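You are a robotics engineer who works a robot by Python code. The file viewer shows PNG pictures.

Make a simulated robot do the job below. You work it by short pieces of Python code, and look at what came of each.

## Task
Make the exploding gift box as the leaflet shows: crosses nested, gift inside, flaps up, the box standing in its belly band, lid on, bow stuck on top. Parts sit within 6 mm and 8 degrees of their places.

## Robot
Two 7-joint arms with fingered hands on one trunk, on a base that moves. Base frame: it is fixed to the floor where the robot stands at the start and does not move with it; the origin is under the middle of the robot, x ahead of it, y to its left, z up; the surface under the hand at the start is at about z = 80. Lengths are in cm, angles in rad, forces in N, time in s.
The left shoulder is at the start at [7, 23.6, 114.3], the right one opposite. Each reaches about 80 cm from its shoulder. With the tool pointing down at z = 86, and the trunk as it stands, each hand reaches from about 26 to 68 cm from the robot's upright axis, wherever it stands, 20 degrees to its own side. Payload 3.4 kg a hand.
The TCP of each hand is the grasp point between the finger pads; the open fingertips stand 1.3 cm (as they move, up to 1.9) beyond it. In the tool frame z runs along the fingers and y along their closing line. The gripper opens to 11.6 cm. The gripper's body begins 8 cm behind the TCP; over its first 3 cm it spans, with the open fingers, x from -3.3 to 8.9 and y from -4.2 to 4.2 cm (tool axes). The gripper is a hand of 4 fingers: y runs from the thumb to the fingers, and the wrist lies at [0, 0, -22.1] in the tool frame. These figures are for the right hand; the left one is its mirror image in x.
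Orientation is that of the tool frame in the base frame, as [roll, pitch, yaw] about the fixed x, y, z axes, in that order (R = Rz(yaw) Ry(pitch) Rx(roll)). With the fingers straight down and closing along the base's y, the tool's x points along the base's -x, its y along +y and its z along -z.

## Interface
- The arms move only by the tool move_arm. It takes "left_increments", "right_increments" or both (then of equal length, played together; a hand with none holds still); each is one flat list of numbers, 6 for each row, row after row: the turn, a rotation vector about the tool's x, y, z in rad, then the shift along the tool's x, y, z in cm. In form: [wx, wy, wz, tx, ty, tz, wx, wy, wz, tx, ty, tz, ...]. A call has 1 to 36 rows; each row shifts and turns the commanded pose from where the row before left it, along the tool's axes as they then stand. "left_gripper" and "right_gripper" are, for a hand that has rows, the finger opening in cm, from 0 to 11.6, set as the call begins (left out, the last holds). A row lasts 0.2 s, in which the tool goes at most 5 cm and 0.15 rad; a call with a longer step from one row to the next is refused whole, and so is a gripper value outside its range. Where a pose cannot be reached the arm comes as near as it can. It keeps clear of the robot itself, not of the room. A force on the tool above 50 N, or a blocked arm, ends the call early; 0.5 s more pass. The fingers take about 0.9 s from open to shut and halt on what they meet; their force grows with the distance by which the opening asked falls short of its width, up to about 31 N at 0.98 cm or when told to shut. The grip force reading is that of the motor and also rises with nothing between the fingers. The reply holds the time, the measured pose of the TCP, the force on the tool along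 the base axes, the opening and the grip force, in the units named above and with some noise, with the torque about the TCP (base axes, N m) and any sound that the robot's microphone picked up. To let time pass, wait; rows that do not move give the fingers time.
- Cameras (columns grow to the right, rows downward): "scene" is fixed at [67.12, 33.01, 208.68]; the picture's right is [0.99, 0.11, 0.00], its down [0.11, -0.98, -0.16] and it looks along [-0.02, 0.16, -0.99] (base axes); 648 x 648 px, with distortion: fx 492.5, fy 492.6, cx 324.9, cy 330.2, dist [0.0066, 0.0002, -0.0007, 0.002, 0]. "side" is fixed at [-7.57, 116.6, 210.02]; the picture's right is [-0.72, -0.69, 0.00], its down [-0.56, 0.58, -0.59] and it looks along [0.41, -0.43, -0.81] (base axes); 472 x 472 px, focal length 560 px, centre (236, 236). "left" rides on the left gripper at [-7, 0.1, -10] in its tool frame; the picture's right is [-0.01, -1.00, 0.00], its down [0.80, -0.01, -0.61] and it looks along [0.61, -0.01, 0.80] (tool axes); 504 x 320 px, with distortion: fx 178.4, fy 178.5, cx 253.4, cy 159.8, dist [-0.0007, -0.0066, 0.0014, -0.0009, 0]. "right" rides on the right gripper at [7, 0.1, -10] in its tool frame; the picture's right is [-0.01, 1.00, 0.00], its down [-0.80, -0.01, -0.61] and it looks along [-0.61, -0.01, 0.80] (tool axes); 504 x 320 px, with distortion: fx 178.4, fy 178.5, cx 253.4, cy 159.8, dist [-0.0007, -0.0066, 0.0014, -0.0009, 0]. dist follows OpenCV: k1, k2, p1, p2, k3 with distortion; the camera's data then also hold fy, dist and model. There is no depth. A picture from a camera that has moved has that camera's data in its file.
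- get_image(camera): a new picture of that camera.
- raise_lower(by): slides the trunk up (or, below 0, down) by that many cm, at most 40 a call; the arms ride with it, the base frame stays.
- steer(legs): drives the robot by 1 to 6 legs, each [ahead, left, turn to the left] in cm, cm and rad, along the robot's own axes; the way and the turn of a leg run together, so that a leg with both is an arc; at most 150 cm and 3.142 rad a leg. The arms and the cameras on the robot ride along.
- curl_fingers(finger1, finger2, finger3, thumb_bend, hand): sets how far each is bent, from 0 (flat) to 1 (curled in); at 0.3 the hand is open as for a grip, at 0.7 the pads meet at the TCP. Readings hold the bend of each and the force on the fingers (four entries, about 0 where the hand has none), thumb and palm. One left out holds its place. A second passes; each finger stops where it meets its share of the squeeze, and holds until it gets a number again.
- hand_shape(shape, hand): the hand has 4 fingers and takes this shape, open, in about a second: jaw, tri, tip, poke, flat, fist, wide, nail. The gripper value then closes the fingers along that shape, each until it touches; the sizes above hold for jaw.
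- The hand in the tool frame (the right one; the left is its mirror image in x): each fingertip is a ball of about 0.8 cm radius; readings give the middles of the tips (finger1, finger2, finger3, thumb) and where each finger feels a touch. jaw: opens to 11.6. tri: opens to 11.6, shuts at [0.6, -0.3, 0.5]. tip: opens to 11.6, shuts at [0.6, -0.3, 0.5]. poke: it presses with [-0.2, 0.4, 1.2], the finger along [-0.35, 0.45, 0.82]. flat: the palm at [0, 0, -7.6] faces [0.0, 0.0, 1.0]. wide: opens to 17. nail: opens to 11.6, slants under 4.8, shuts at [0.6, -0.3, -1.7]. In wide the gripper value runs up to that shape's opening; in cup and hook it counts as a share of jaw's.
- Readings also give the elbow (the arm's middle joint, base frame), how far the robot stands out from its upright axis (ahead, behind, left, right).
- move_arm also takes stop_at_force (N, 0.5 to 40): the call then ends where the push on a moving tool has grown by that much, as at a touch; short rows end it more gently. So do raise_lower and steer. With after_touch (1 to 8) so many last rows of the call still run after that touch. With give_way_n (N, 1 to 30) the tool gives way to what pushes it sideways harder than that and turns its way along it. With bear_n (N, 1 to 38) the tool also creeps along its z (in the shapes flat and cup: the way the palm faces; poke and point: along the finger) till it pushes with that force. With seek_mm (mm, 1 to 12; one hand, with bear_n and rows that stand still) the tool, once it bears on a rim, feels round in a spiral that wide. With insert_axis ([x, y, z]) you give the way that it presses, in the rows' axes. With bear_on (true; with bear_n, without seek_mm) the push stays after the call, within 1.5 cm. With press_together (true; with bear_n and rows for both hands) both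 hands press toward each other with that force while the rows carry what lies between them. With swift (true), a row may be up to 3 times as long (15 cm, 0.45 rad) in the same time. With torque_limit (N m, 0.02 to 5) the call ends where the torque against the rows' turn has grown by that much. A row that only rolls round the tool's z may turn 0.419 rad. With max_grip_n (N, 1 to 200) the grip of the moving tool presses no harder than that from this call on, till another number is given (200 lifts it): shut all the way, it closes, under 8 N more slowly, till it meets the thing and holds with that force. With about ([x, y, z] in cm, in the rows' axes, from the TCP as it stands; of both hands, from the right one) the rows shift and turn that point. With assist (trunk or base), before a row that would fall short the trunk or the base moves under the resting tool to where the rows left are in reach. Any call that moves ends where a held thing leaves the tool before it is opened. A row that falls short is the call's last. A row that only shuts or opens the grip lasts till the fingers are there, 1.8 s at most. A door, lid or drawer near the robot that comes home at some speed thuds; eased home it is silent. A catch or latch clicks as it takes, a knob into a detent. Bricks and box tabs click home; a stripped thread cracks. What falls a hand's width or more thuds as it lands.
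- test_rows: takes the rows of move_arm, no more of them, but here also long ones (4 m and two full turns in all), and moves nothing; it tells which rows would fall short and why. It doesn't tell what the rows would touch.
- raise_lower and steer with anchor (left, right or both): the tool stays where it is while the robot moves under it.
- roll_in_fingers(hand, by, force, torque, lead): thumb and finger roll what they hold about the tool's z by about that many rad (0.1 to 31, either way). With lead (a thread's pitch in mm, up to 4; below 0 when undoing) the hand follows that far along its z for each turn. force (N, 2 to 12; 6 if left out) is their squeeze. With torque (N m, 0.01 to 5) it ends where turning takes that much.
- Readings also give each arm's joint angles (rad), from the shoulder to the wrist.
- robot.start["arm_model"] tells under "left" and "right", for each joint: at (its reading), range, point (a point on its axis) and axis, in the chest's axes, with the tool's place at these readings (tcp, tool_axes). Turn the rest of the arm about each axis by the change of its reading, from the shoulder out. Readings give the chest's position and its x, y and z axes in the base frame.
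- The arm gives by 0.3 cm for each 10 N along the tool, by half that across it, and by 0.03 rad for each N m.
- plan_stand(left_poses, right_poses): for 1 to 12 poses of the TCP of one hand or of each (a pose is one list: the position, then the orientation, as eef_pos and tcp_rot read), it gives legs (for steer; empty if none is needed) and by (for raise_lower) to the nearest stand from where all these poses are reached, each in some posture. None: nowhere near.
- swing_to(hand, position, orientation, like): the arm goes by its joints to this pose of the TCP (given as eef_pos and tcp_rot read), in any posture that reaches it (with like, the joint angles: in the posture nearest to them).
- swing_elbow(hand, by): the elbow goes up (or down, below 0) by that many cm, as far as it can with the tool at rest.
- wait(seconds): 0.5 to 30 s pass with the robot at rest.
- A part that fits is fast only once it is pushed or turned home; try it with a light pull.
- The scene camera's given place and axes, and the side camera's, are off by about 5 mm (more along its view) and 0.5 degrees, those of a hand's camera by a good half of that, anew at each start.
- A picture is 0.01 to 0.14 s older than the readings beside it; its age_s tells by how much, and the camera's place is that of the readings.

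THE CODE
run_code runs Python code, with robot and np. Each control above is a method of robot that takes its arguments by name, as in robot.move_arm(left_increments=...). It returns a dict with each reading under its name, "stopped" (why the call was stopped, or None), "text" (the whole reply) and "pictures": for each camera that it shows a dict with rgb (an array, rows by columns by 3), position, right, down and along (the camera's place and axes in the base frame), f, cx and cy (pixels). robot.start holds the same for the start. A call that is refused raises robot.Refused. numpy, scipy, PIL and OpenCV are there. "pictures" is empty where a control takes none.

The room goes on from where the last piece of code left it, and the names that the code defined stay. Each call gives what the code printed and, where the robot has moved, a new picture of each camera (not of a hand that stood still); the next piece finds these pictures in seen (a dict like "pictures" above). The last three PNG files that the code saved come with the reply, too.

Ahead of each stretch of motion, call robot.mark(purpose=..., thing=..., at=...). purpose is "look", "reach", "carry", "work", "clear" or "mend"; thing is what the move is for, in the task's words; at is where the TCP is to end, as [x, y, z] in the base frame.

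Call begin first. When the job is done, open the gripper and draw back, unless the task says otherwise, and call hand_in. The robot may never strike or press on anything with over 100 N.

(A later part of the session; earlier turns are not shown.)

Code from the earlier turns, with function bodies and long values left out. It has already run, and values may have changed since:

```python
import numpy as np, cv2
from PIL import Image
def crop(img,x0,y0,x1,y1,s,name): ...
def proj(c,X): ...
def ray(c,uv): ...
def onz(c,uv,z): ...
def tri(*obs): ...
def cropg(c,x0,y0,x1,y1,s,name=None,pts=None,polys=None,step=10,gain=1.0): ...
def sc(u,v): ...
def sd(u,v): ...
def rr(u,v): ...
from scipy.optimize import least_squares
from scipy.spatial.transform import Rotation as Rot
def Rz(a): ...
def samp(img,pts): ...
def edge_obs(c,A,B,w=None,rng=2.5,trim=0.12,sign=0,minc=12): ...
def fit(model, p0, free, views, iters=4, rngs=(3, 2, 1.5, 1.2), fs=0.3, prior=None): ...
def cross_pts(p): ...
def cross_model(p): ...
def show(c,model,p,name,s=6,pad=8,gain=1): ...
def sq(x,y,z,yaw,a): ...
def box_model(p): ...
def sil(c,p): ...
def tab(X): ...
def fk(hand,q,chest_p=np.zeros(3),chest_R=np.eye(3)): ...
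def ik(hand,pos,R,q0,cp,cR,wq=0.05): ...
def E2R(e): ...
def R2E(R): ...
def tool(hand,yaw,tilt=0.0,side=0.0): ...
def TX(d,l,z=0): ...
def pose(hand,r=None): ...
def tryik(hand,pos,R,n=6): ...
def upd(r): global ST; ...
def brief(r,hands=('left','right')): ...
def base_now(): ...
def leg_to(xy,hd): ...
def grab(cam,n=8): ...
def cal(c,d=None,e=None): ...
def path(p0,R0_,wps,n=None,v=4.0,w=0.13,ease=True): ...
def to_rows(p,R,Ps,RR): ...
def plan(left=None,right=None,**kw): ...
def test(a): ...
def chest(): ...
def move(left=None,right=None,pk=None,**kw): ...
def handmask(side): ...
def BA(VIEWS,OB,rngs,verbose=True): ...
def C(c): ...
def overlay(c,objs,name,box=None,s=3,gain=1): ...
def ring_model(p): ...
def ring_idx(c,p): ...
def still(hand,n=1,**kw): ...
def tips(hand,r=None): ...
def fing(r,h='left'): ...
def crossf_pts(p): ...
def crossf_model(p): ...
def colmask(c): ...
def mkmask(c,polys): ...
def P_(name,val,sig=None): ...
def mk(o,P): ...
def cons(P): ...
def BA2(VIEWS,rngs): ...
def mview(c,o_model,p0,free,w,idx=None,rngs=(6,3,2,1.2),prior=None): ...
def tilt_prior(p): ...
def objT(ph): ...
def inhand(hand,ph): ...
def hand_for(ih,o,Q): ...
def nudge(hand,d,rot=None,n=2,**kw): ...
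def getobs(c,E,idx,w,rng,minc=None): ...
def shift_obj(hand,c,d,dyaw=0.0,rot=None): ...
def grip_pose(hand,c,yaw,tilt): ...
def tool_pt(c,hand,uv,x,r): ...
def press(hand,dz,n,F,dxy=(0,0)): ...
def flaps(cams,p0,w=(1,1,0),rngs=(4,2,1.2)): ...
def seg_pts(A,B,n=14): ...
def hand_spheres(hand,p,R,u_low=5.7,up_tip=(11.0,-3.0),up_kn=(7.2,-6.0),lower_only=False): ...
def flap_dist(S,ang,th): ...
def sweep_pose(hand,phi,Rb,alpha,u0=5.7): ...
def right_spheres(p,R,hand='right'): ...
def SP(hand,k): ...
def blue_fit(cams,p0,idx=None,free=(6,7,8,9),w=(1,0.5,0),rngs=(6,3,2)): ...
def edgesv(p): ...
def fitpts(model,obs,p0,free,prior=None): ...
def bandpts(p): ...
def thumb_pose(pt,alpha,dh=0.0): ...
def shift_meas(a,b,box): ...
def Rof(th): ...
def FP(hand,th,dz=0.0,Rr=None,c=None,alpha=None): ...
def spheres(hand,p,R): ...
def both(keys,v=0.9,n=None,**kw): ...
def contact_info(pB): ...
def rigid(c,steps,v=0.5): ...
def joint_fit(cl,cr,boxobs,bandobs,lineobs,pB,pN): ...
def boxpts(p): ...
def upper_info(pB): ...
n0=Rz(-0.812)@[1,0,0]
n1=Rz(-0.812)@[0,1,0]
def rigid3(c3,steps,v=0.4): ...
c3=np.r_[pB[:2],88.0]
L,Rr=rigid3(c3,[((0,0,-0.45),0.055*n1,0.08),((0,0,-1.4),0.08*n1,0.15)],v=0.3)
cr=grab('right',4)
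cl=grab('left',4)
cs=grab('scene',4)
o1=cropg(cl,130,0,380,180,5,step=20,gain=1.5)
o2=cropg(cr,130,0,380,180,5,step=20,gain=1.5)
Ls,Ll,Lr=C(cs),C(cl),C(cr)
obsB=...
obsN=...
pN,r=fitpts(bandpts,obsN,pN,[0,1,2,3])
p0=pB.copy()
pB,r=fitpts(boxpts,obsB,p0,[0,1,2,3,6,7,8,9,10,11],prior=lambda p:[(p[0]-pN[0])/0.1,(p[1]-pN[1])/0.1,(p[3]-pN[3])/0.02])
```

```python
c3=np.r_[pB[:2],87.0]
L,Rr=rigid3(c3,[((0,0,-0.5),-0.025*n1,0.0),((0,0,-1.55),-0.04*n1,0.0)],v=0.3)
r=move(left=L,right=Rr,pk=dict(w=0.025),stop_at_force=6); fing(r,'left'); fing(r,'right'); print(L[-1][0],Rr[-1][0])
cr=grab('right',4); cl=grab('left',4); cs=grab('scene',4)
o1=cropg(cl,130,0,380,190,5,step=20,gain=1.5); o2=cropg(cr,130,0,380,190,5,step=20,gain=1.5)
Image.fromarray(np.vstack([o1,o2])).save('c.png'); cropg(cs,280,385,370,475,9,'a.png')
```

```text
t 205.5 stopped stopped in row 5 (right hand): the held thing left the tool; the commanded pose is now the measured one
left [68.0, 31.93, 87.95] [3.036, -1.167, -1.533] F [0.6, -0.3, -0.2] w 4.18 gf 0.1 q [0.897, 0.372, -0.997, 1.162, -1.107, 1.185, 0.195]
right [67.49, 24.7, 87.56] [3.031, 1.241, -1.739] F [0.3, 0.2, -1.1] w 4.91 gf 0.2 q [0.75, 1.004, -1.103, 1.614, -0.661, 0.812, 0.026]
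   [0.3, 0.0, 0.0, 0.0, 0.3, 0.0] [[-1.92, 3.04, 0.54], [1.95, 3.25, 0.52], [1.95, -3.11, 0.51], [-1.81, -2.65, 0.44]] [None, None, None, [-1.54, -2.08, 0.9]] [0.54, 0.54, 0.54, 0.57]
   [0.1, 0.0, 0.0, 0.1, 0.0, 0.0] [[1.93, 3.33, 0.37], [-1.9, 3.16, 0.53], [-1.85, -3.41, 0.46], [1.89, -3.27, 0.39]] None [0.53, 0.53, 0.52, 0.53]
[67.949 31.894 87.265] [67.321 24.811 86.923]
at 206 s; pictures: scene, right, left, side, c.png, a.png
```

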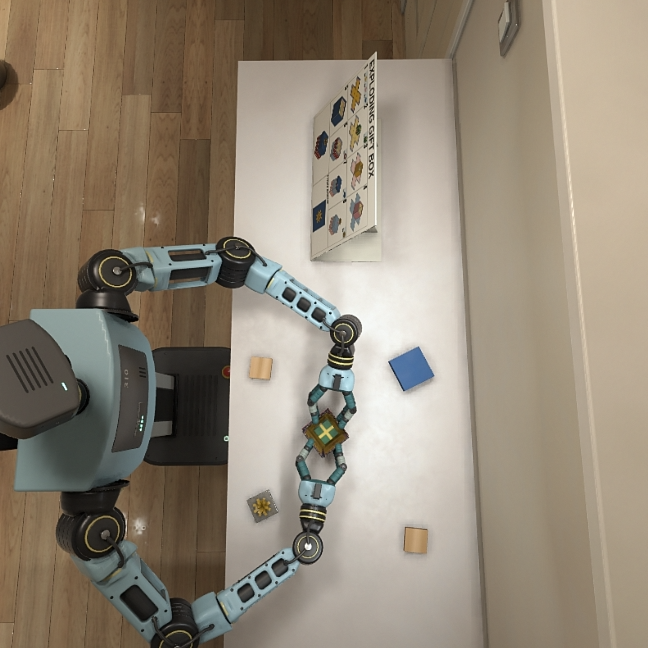

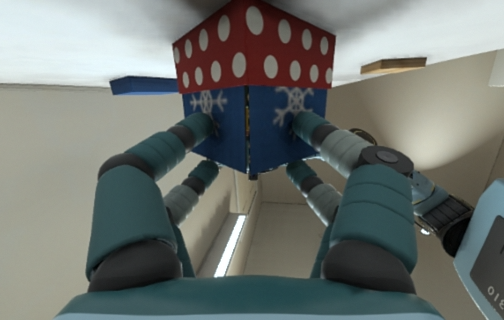

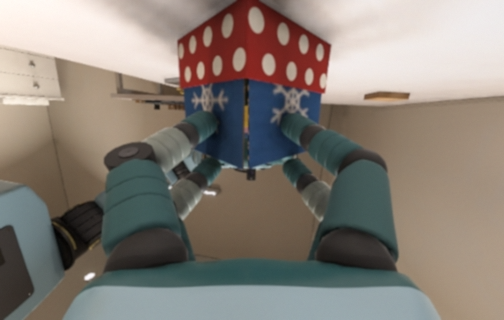

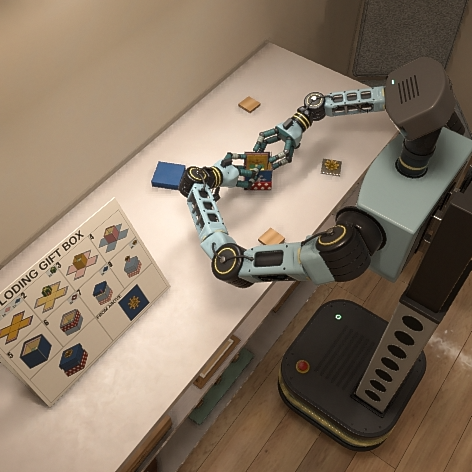

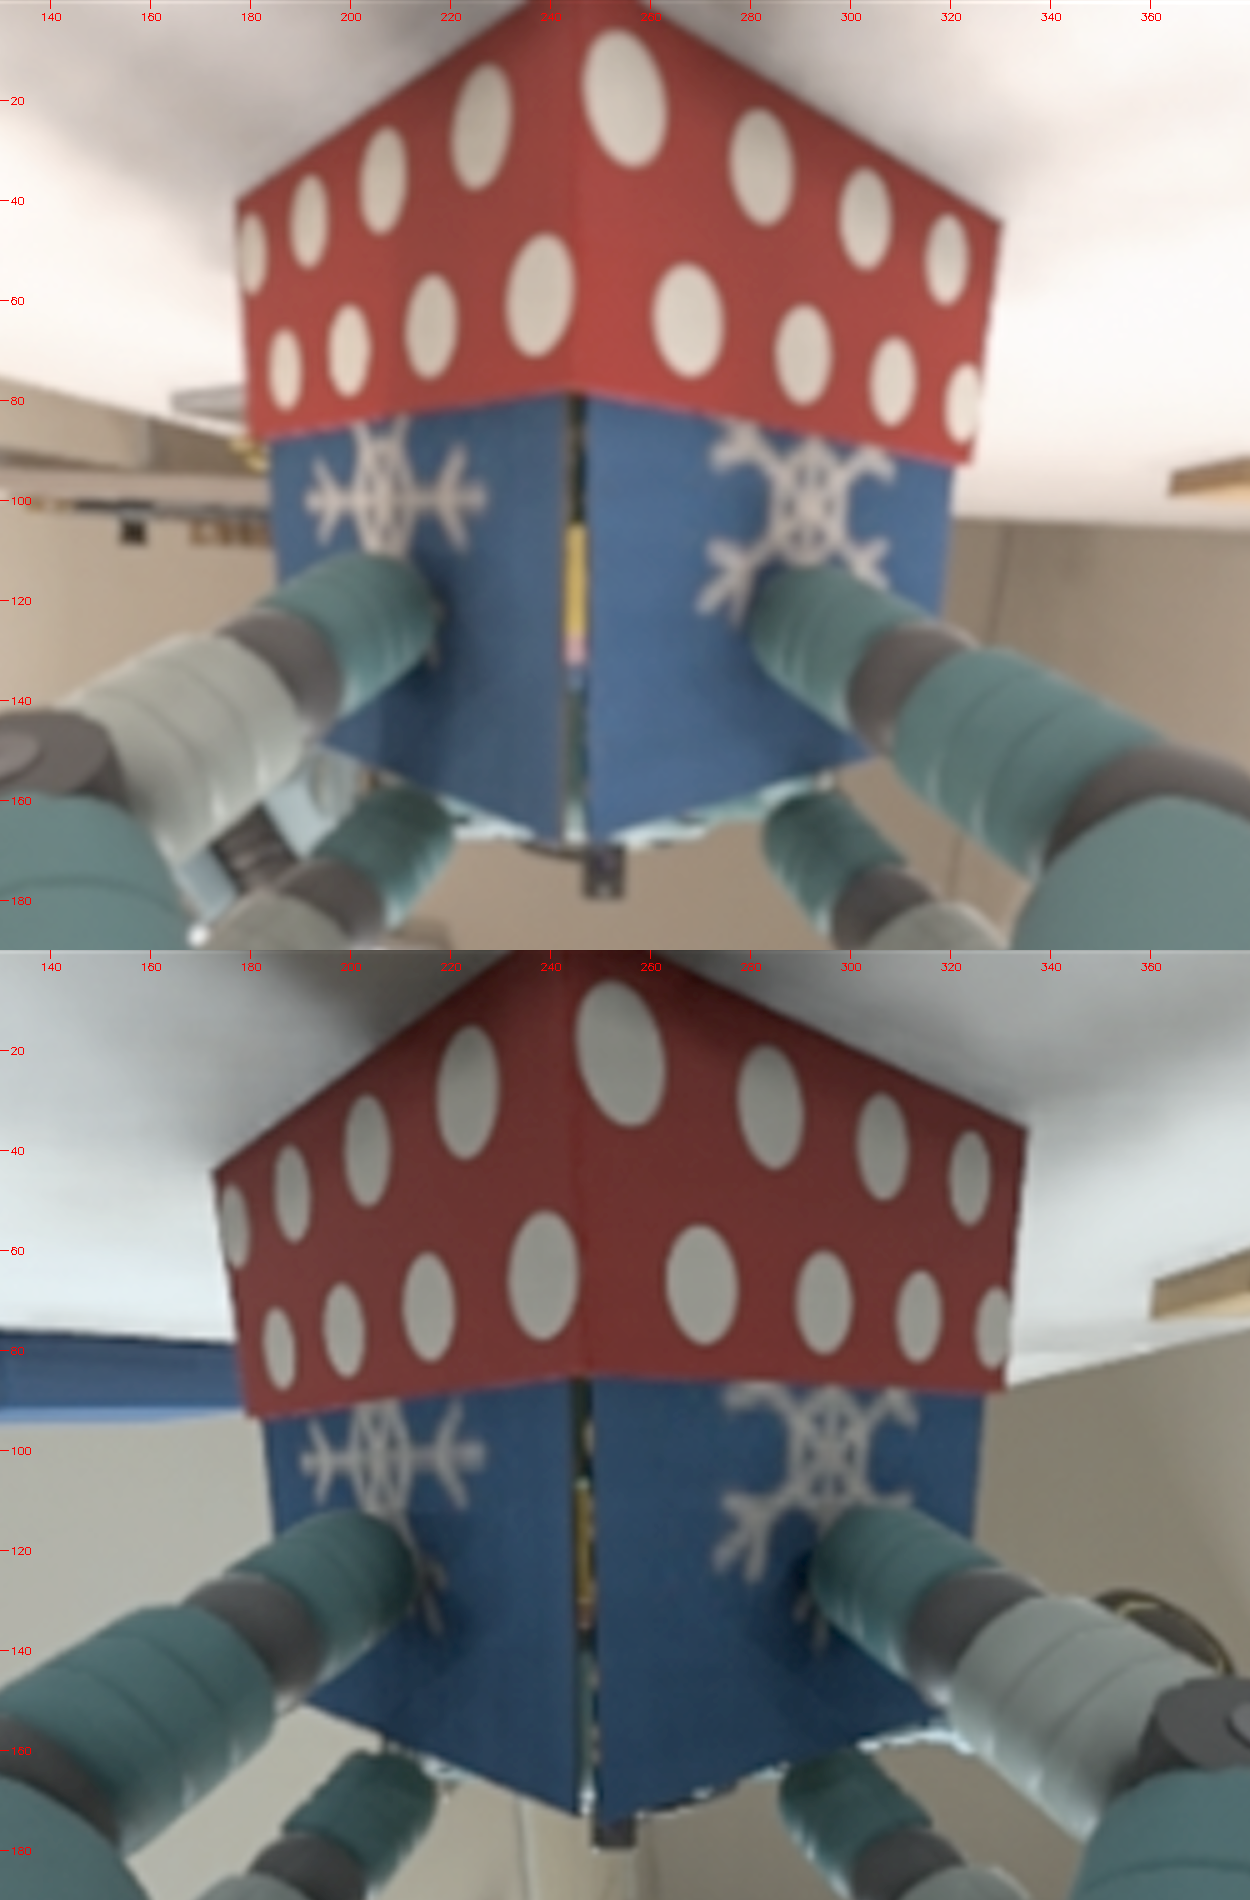

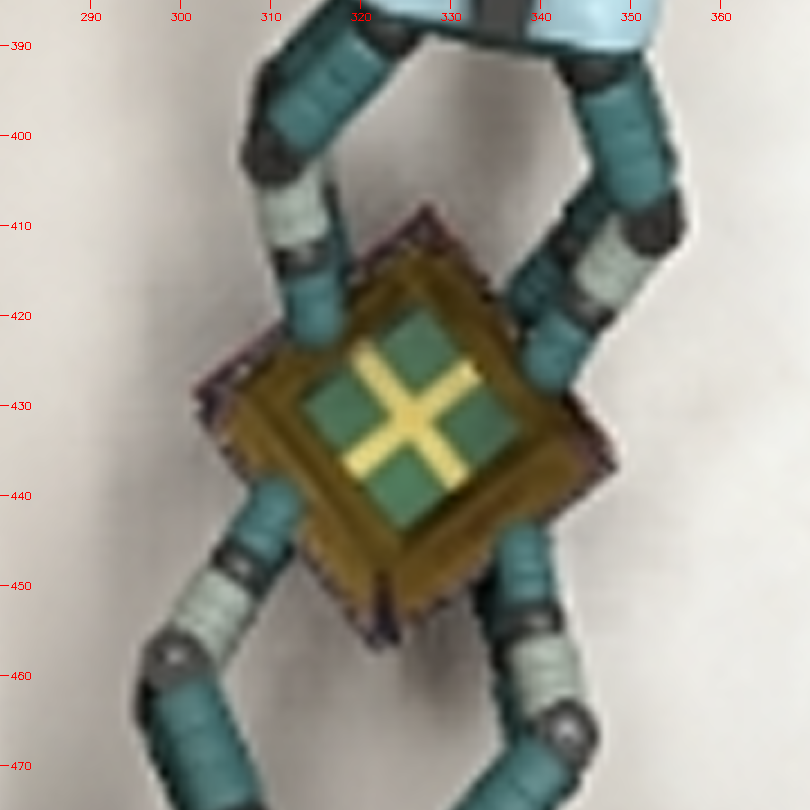

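```python
cr=grab('right',8); cl=grab('left',8); cs=grab('scene',8); cd=grab('side',8)
Ls,Ll,Lr=C(cs),C(cl),C(cr)
obsN=[(Ll,2,(245,77.8)),(Ll,3,(179.6,88.4)),(Ll,1,(324.4,92.8)),(Ll,7,(177,40)),(Ll,5,(330.6,44)),(Lr,0,(246.4,85)),(Lr,1,(179,93.4)),(Lr,3,(331,88.4)),(Lr,5,(172,44.4)),(Lr,7,(336,35.6))]
# joint fit with camera offsets
obsB=[(Ll,(1,2),(247.4,169.6)),(Ll,(2,1),(242.6,169)),(Ll,(2,2),(192,148)),(Ll,(2,5),(206,99.4)),(Ll,(1,5),(292,101)),(Lr,(0,1),(245.6,173.6)),(Lr,(0,2),(190,150)),(Lr,(3,2),(250,175.4)),(Lr,(0,5),(206,101)),(Lr,(3,5),(295.6,99.6))]
def jf(obsB,obsN,pB,pN):
    fr=[0,1,2,3,6,7,8,9,10,11]
    def un(q):
        b=pB.copy(); b[fr]=q[:10]; n=np.r_[q[10:12],83.48,q[12]]; return b,n,{id(Ll):cal(cl,e=q[13:19]),id(Lr):cal(cr,e=q[19:25])}
    def res(q):
        b,n,cam=un(q); P=boxpts(b); N=bandpts(n)
        o=[proj(cam[id(c)],P[i])[0]-uv for c,i,uv in obsB]+[proj(cam[id(c)],N[i])[0]-uv for c,i,uv in obsN]
        return np.r_[np.concatenate(o)/0.6,q[13:]/np.array([.15,.15,.15,.005,.005,.005]*2),(b[:2]-n[:2])/0.1,(b[3]-n[3])/0.02]
    s=least_squares(res,np.r_[pB[fr],pN[[0,1,3]],np.zeros(12)]); b,n,cam=un(s.x)
    print('box',np.round(b,3),np.round(np.degrees(b[6:10]),1),'band',np.round(n,3),'cam',np.round(s.x[13:],3),'res',np.round(s.fun[:-15]*0.6,1)); return b,n
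pB,pN=jf(obsB,obsN,pB,pN); contact_info(pB); upper_info(pB)
cropg(cd,215,125,295,205,10,'b.png')
```

```text
box [67.338 28.503 80.411 -0.774  3.85  11.76   1.576  1.542  1.562  1.53   0.038  0.03 ] [90.3 88.4 89.5 87.7] band [67.39  28.448 83.48  -0.797] cam [-0.026 -0.237 -0.02  -0.009 -0.006  0.013 -0.044 -0.166 -0.015  0.001  0.003 -0.008] res [ 0.2 -0.1  0.1 -0.2 -1.4 -1.6  1.5  1.  -0.3 -0.1 -0.6 -0.2  0.3 -0.3 -0.1 -0.3  0.4  0.2  0.4  0.9 -0.6 -1.6 -0.4 -0.6  0.7  0.4 -0.7  1.3  0.7  1.7  0.2
 -0.4 -0.1  0.3  0.3 -1.  -0.8  0.7 -0.1  0. ]
flap 0 deg 90.3 R 5.37 lat -0.67 gap 1.2
flap 1 deg 88.4 R 5.57 lat 0.45 gap 0.78
flap 2 deg 89.5 R 5.47 lat -1.09 gap 0.75
flap 3 deg 87.7 R 5.41 lat 0.11 gap 0.86
flap 0 hinge z 80.22 top [ 4.26 -0.05 88.05] upper tip rel top [0.46 0.48 0.99]
flap 1 hinge z 80.44 top [ 4.1  -0.38 88.26] upper tip rel top [-0.03 -0.9   1.15]
flap 2 hinge z 80.6 top [ 3.6   0.05 88.43] upper tip rel top [-0.09  0.06  1.24]
flap 3 hinge z 80.39 top [ 4.29  0.38 88.21] upper tip rel top [-0.5  -0.69  1.09]
at 207 s; pictures: b.png
```

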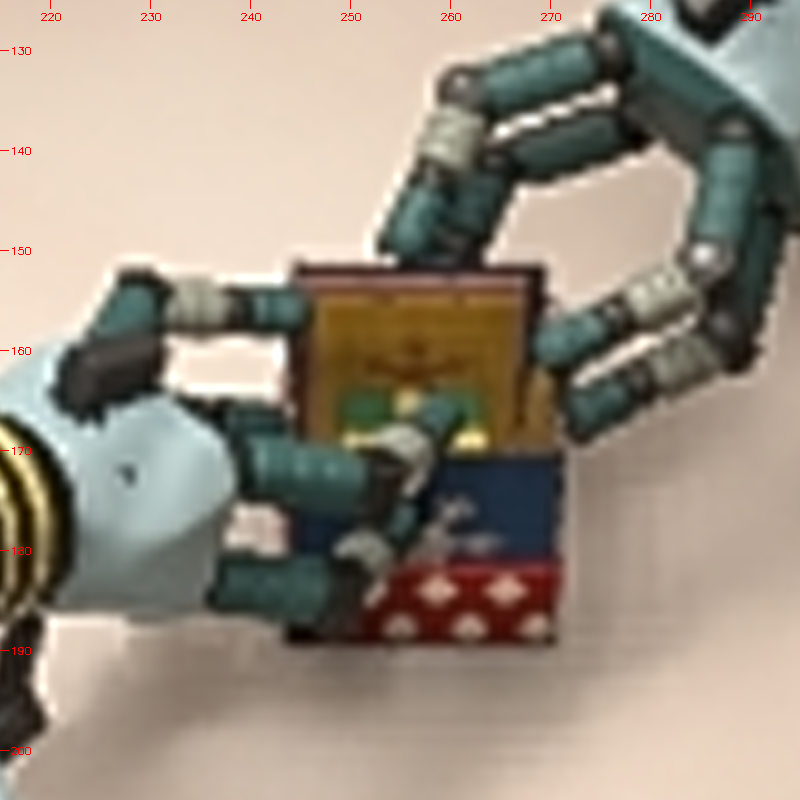

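```python
p,R=pose('left')
Q=Rot.from_rotvec(-0.05*n1).as_matrix()
r=move(left=[(p+[0,0,-0.75],Q@R,0.25)],pk=dict(w=0.025),stop_at_force=3); fing(r,'left'); fing(r,'right')
cr=grab('right',6); cl=grab('left',6); cs=grab('scene',6)
o1=cropg(cl,130,0,380,190,5,step=20,gain=1.5); o2=cropg(cr,130,0,380,190,5,step=20,gain=1.5)
Image.fromarray(np.vstack([o1,o2])).save('c.png'); cropg(cs,280,385,370,475,9,'a.png')
```

```text
t 208.6 stopped None
left [67.88, 31.84, 87.04] [3.122, -1.199, -1.615] F [0.1, 1.3, 0.1] w 4.1 gf 0.2 q [0.866, 0.363, -0.979, 1.145, -1.093, 1.176, 0.122]
   [0.6, 0.3, 0.0, 0.1, 0.8, 0.0] [[-1.92, 3.04, 0.54], [1.95, 3.25, 0.52], [1.95, -3.11, 0.51], [-1.8, -2.7, 0.45]] [[-1.72, 2.63, 0.88], None, None, [-1.62, -2.21, 1.02]] [0.54, 0.54, 0.54, 0.57]
   [0.5, 0.0, 0.0, 0.0, 0.6, 0.1] [[1.91, 3.22, 0.41], [-1.9, 3.16, 0.53], [-1.87, -3.21, 0.4], [1.74, -3.21, 0.44]] [[1.61, 2.74, 1.01], None, None, [1.7, -2.62, 1.02]] [0.53, 0.53, 0.53, 0.54]
at 209 s; pictures: scene, left, side, c.png, a.png
```

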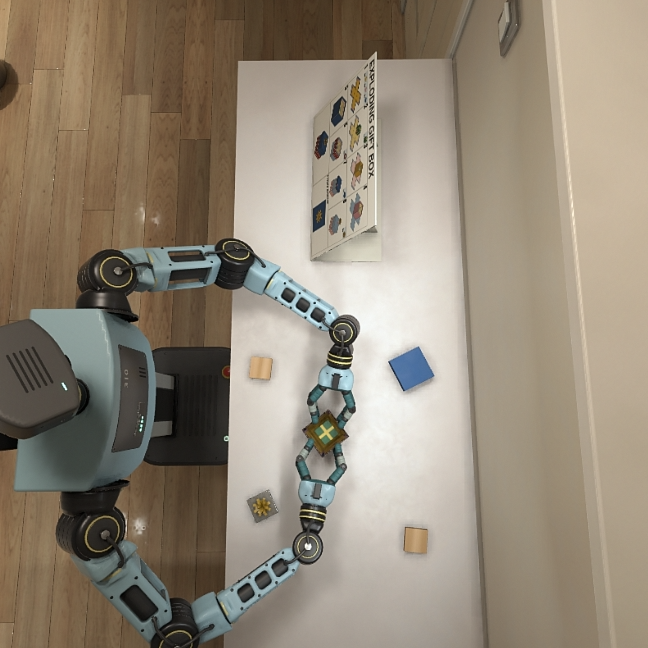

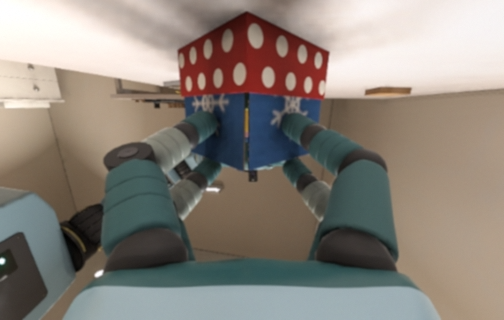

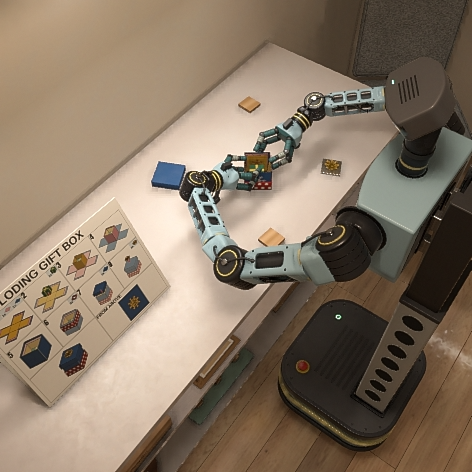

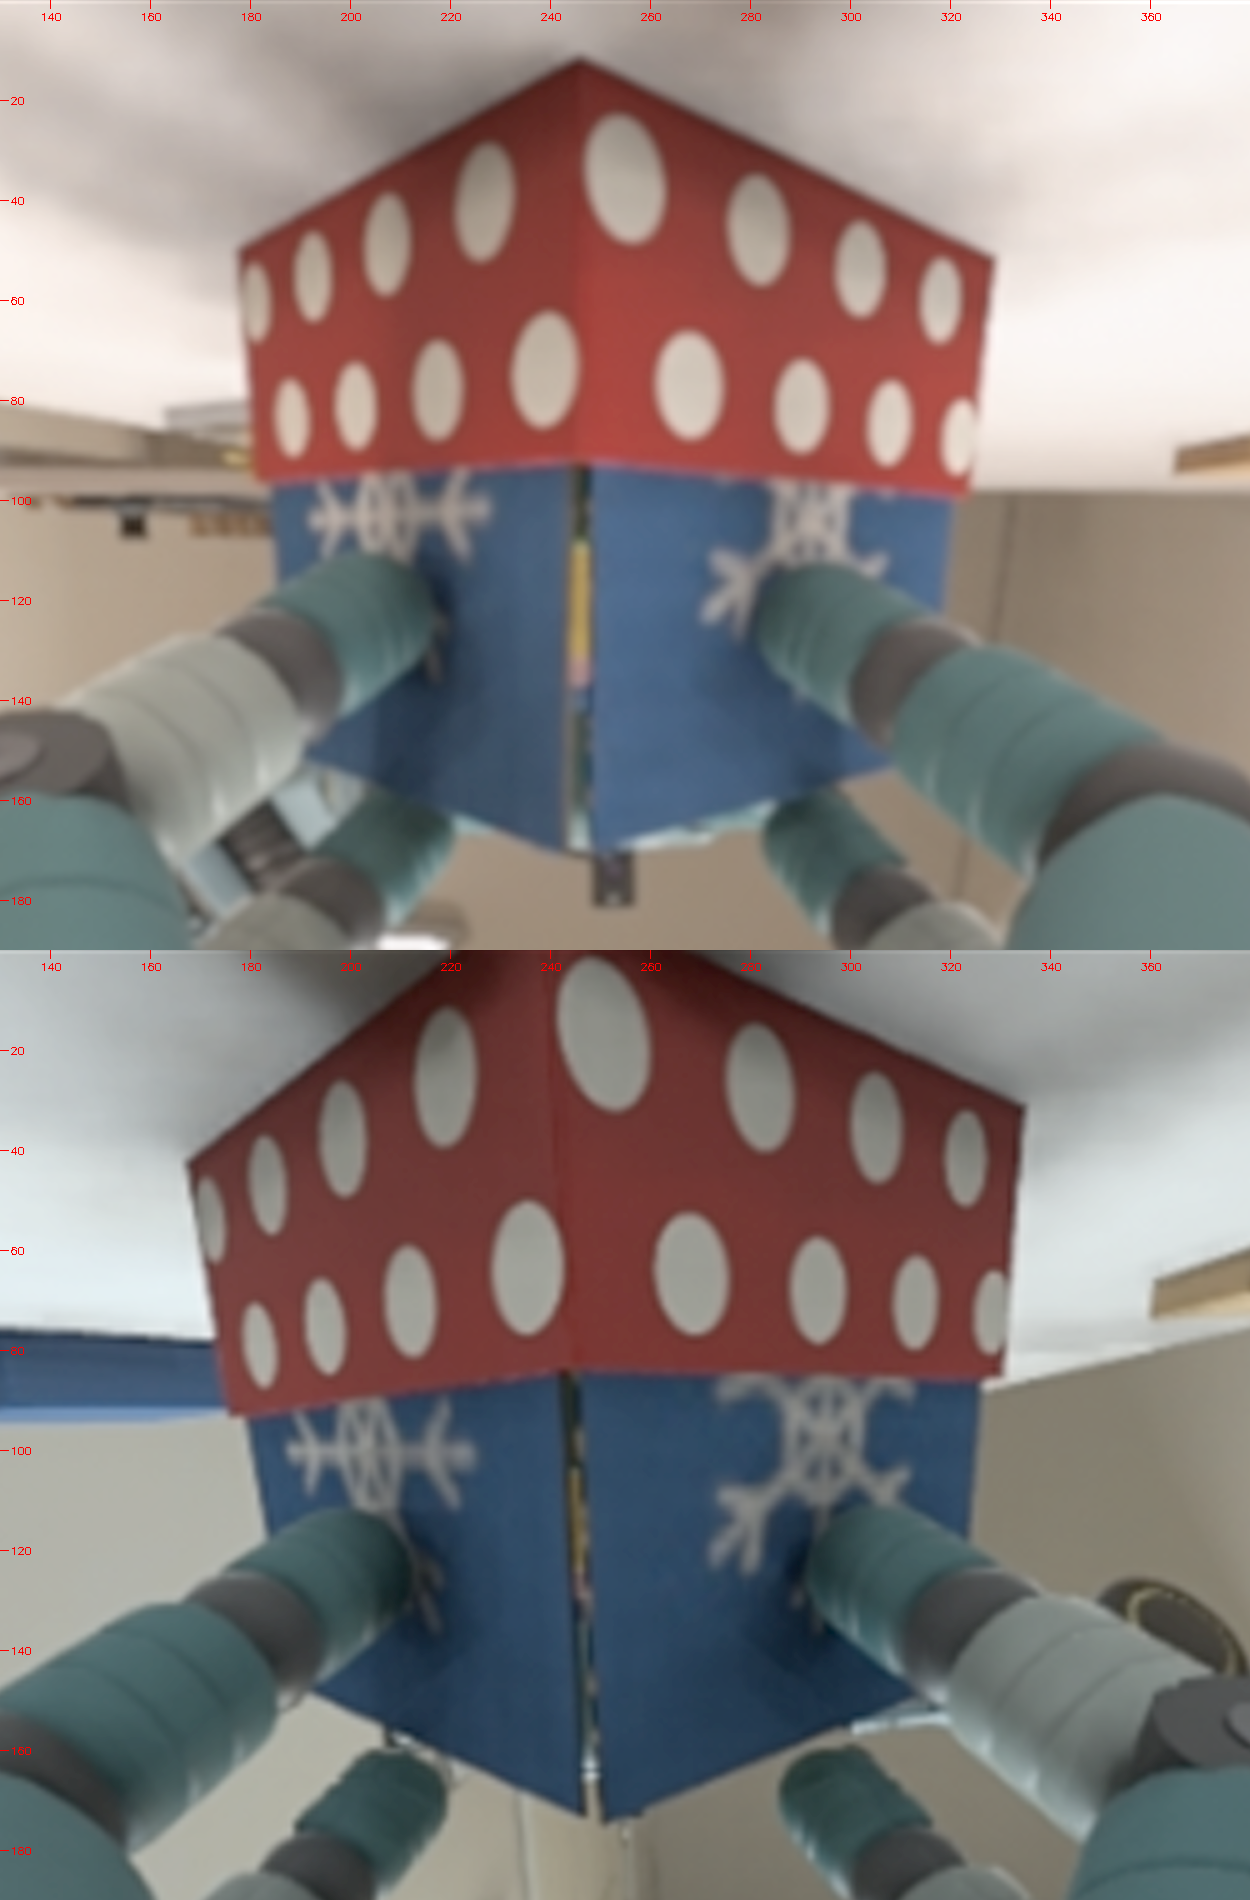

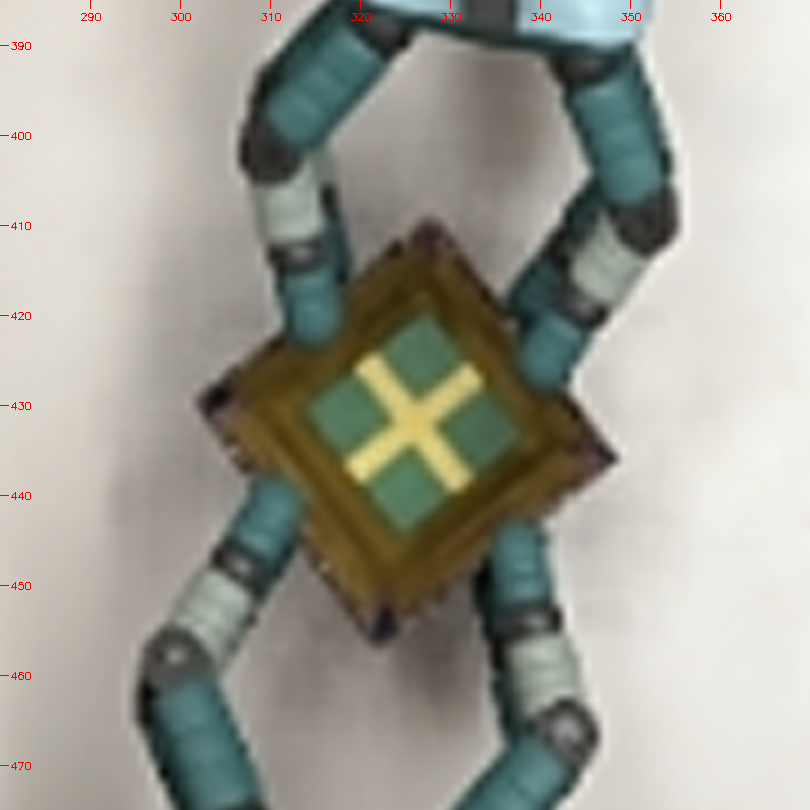

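```python
W=[]
for h in ('left','right'):
    p,R=pose(h); f=R[:,2].copy(); f[2]=0; f/=np.linalg.norm(f)
    W.append([(p-0.3*f+[0,0,0.1],R,0.3),(p-2.0*f+[0,0,1.2],R,1.5),(p-5*f+[0,0,4.5],R,2.5)])
robot.mark(purpose='clear',thing='box in its belly band',at=[float(x) for x in W[0][-1][0]])
r=move(left=W[0],right=W[1],left_gripper=7.5,right_gripper=7.5); fing(r,'left'); fing(r,'right')
cr=grab('right',12); cl=grab('left',12); cs=grab('scene',12); cd=grab('side',12)
o1=cropg(cl,170,0,340,130,7,step=10,gain=1.5); o2=cropg(cr,170,0,340,130,7,step=10,gain=1.6)
Image.fromarray(np.vstack([o1,o2])).save('c.png'); cropg(cs,295,400,360,465,14,'a.png',gain=1.3,step=5); cropg(cd,230,140,290,200,14,'b.png',gain=1.3,step=5)
```

```text
t 211.3 stopped None
left [68.09, 36.87, 91.51] [3.122, -1.199, -1.615] F [-0.2, -0.4, -0.7] w 7.53 gf 0.0 q [0.909, 0.489, -0.929, 1.229, -1.04, 1.265, 0.18]
right [67.2, 19.72, 91.87] [3.028, 1.242, -1.74] F [-0.6, -0.1, -1.0] w 7.48 gf 0.0 q [0.759, 1.166, -1.035, 1.682, -0.586, 0.911, 0.045]
   [0.0, 0.1, 0.0, 0.0, 0.1, 0.1] [[-1.91, 4.51, 0.45], [1.88, 4.44, 0.5], [1.9, -4.45, 0.53], [-1.85, -4.67, 0.38]] None [0.44, 0.44, 0.44, 0.45]
   [0.1, 0.0, 0.0, 0.0, 0.0, 0.1] [[1.89, 4.6, 0.51], [-1.82, 4.51, 0.46], [-1.9, -4.49, 0.45], [1.71, -4.55, 0.4]] None [0.44, 0.44, 0.44, 0.44]
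at 211 s; pictures: scene, right, left, side, c.png, a.png, b.png
```

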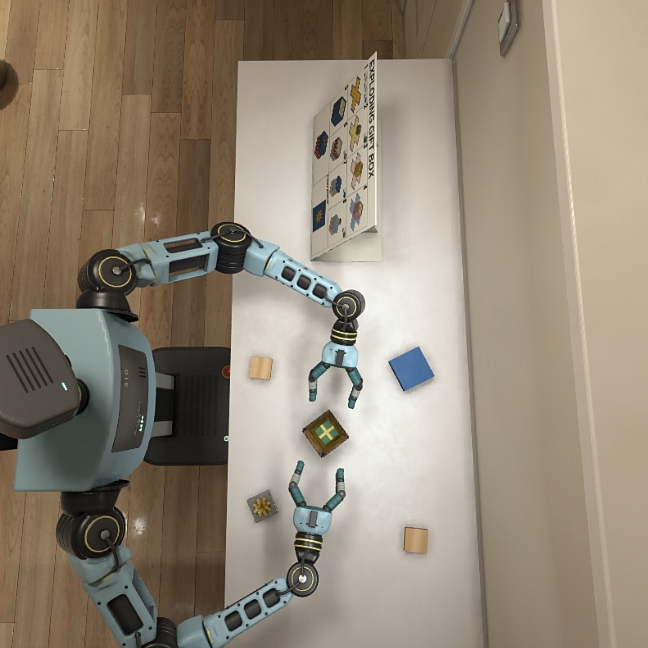

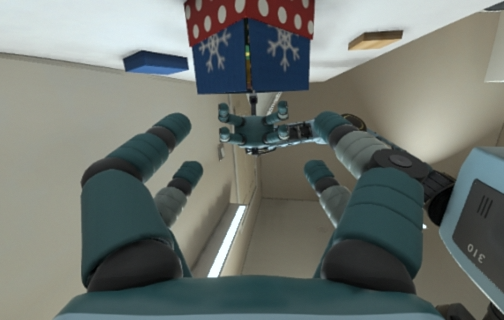

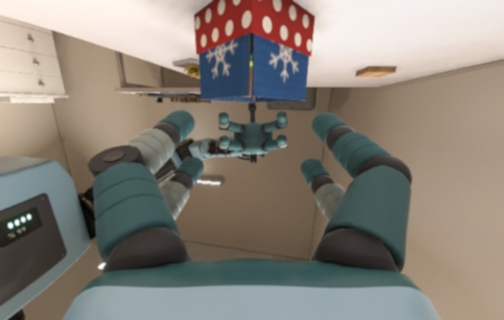

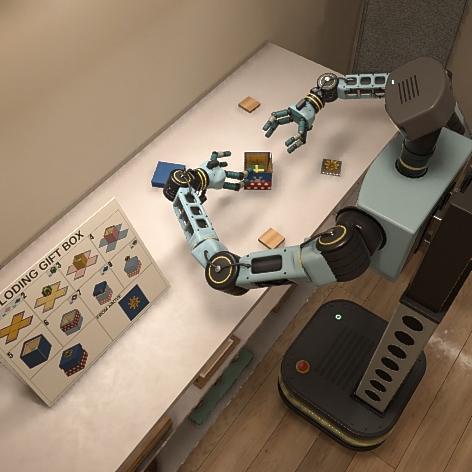

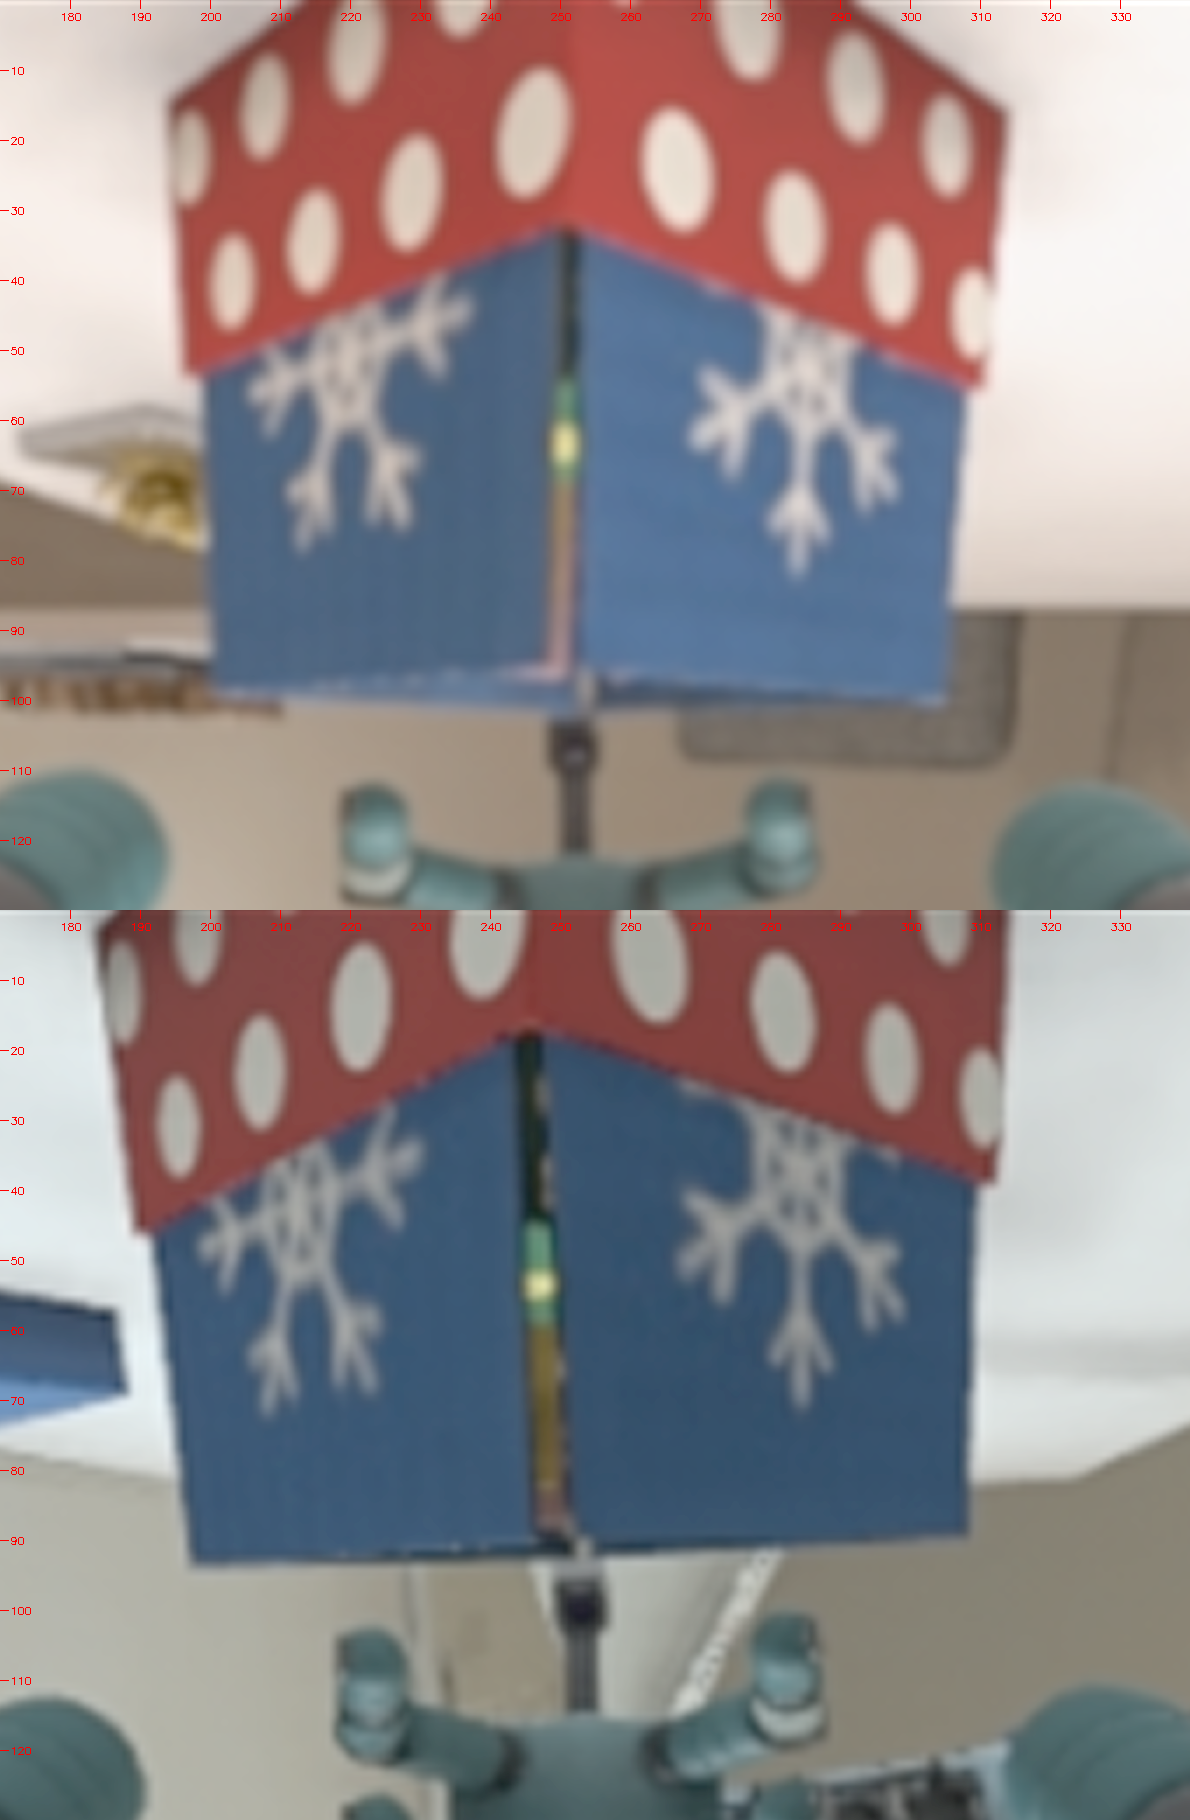

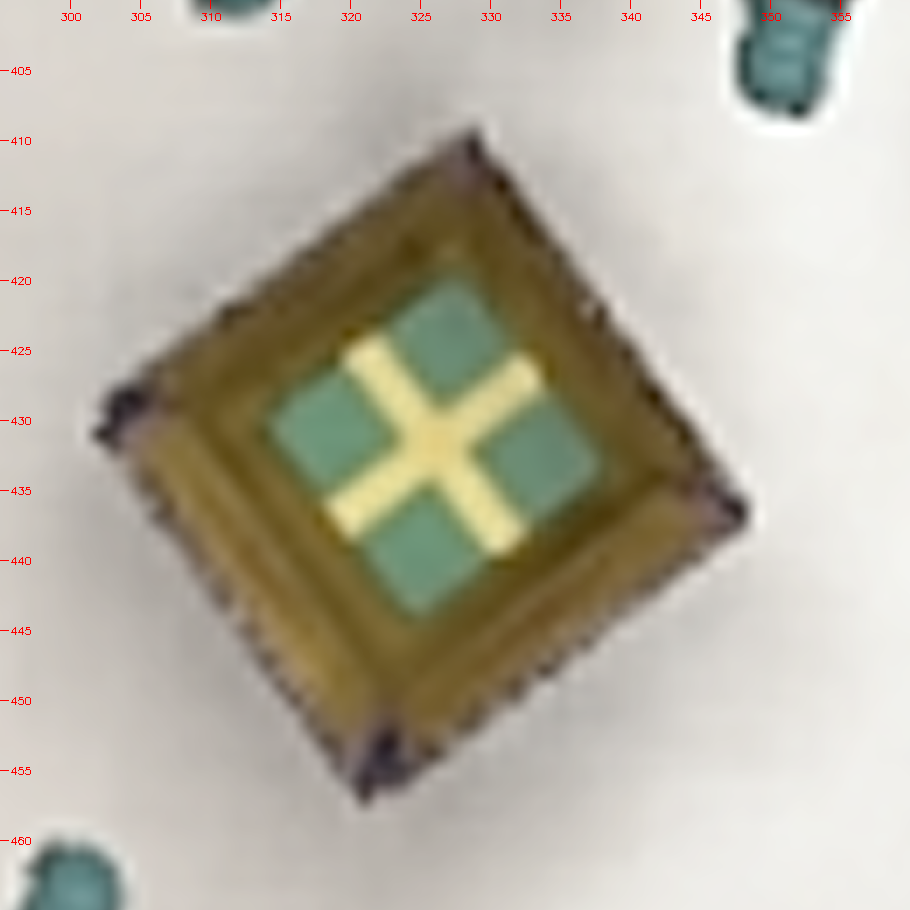

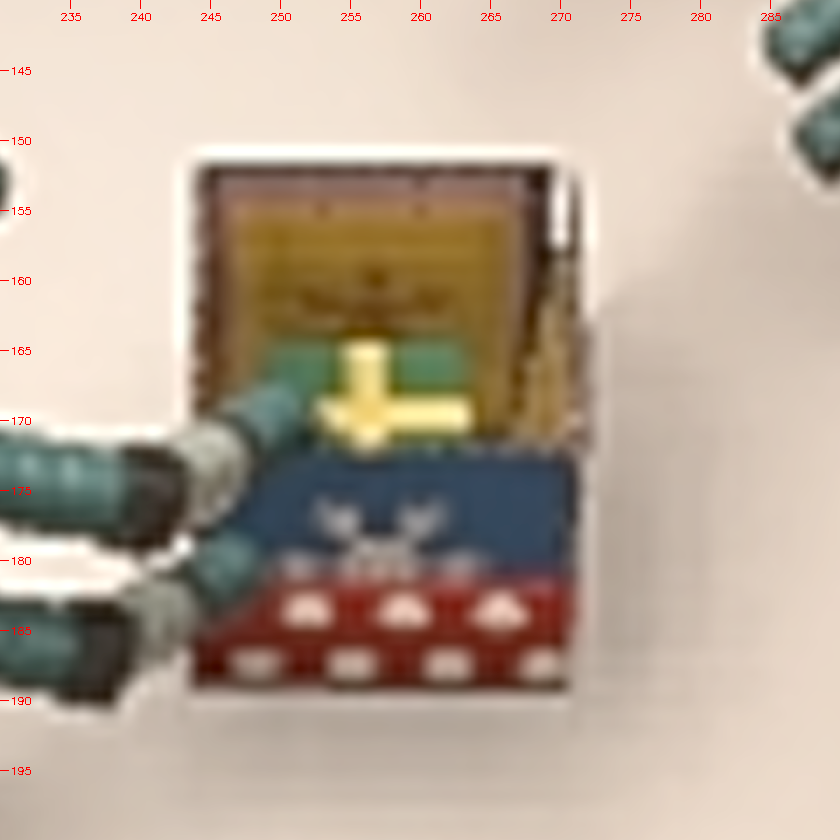

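```python
Ls,Ld,Ll,Lr=C(cs),C(cd),C(cl),C(cr)
def toppts(p):  # x,y,yaw,ztop,x0..x3
    o={}
    for k in range(4):
        Q=Rz(p[2]+k*np.pi/2)
        o[k,1]=np.r_[p[:2],p[3]]+Q@[p[4+k],-3.85,0]; o[k,2]=np.r_[p[:2],p[3]]+Q@[p[4+k],3.85,0]
    return o
obsT=[('l',(2,1),(248.5,95)),('l',(1,2),(252.3,95.3)),('r',(0,1),(246.3,90)),('r',(3,2),(251.8,89))]
sils=[('l',[(2,2),(3,1)],min,(200.3,98.7)),('l',[(1,1),(0,2)],max,(305.2,100.4)),('r',[(0,2),(1,1)],min,(197,93.6)),('r',[(3,1),(2,2)],max,(308.4,89.3))]
obsN=[('l',2,(251,32)),('l',3,(196,53.8)),('l',1,(310.8,55.4)),('l',7,(193.8,14.6)),('l',5,(314,16)),('r',0,(245.4,17)),('r',1,(189,46.4)),('r',3,(312.4,39.2)),('r',5,(183.4,2))]
def un(q): return q[:8],np.r_[q[8:10],83.48,q[10]],{'l':cal(cl,e=q[11:17]),'r':cal(cr,e=q[17:23])}
def res(q):
    t,n,cam=un(q); P=toppts(t); N=np.array(list(sq(*n,q[23]))+list(sq(n[0],n[1],80.09,n[3],q[23])))
    o=[proj(cam[c],P[i])[0]-uv for c,i,uv in obsT]+[proj(cam[c],N[i])[0]-uv for c,i,uv in obsN]
    for c,ii,f,uv in sils: o.append(f([proj(cam[c],P[i])[0] for i in ii],key=lambda z:z[0])-uv)
    return np.r_[np.concatenate(o)/0.4,q[11:23]/np.array([.12,.12,.12,.004,.004,.004]*2),(t[:2]-n[:2])/0.08,(t[2]-n[3])/0.015,(t[4:]-4.2)/0.25,(q[23]-4.19)/0.015]
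s=least_squares(res,np.r_[67.5,28.3,-0.8,88,4.2,4.2,4.2,4.2,67.5,28.3,-0.8,np.zeros(12),4.19]); t,pN,cam=un(s.x)
print('top',np.round(t,3),'widths',t[4]+t[6],t[5]+t[7],'band',np.round(pN,3),s.x[23],np.round(s.x[11:23],3),np.round(s.fun[:34]*0.4,1))
g=onz(Ls,[(326,431.7)],84.35)[0]; tc=onz(Ls,[(328.5,408.8),(348.7,436.4),(321,457.5),(301.5,430.8)],88)
print('gift',g,'box top centre',tc.mean(0),np.round(tc,2))
pG,q=mview([cs],box_model,[g[0],g[1],84.35,-0.8,2.153,3.92],[0,1,3],(-1,1,0),idx=[0,1,2,3],rngs=(3,2,1.2)); print(np.round(pG,3),q)
overlay(cs,[(box_model,pG),(box_model,[*pN,4.19,3.39]),(box_model,[t[0],t[1],88,t[2],4.2,0])],'a.png',(295,400,360,465),14,gain=1.3)
```

```text
top [67.551 28.101 -0.817 87.826  4.12   4.12   4.091  4.191] widths 8.210706884870792 8.310251677903832 band [67.54  28.039 83.48  -0.82 ] 4.155105745054908 [-0.043 -0.107  0.05  -0.001 -0.002  0.003 -0.058 -0.305 -0.021 -0.009  0.002 -0.007] [-0.4  0.7  0.4  0.5 -0.2 -0.6  0.2  0.1  0.  -1.1  0.1 -0.1 -0.2  0.  -0.1  0.5  0.2  0.6  0.1 -0.8 -0.1 -0.4  0.1  0.4 -0.2  1.3  0.4 -0.7 -0.4 -0.4  0.2
  0.3 -0.2 -0.1]
gift [67.769 28.363 84.35 ] box top centre [67.543 28.105 88.   ] [[67.73 33.96 88.  ]
 [73.28 28.04 88.  ]
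 [67.27 22.4  88.  ]
 [61.9  28.03 88.  ]]
[67.786 28.351 84.35  -0.799  2.153  3.92 ] (34, 0.151)
at 211 s; pictures: a.png
```

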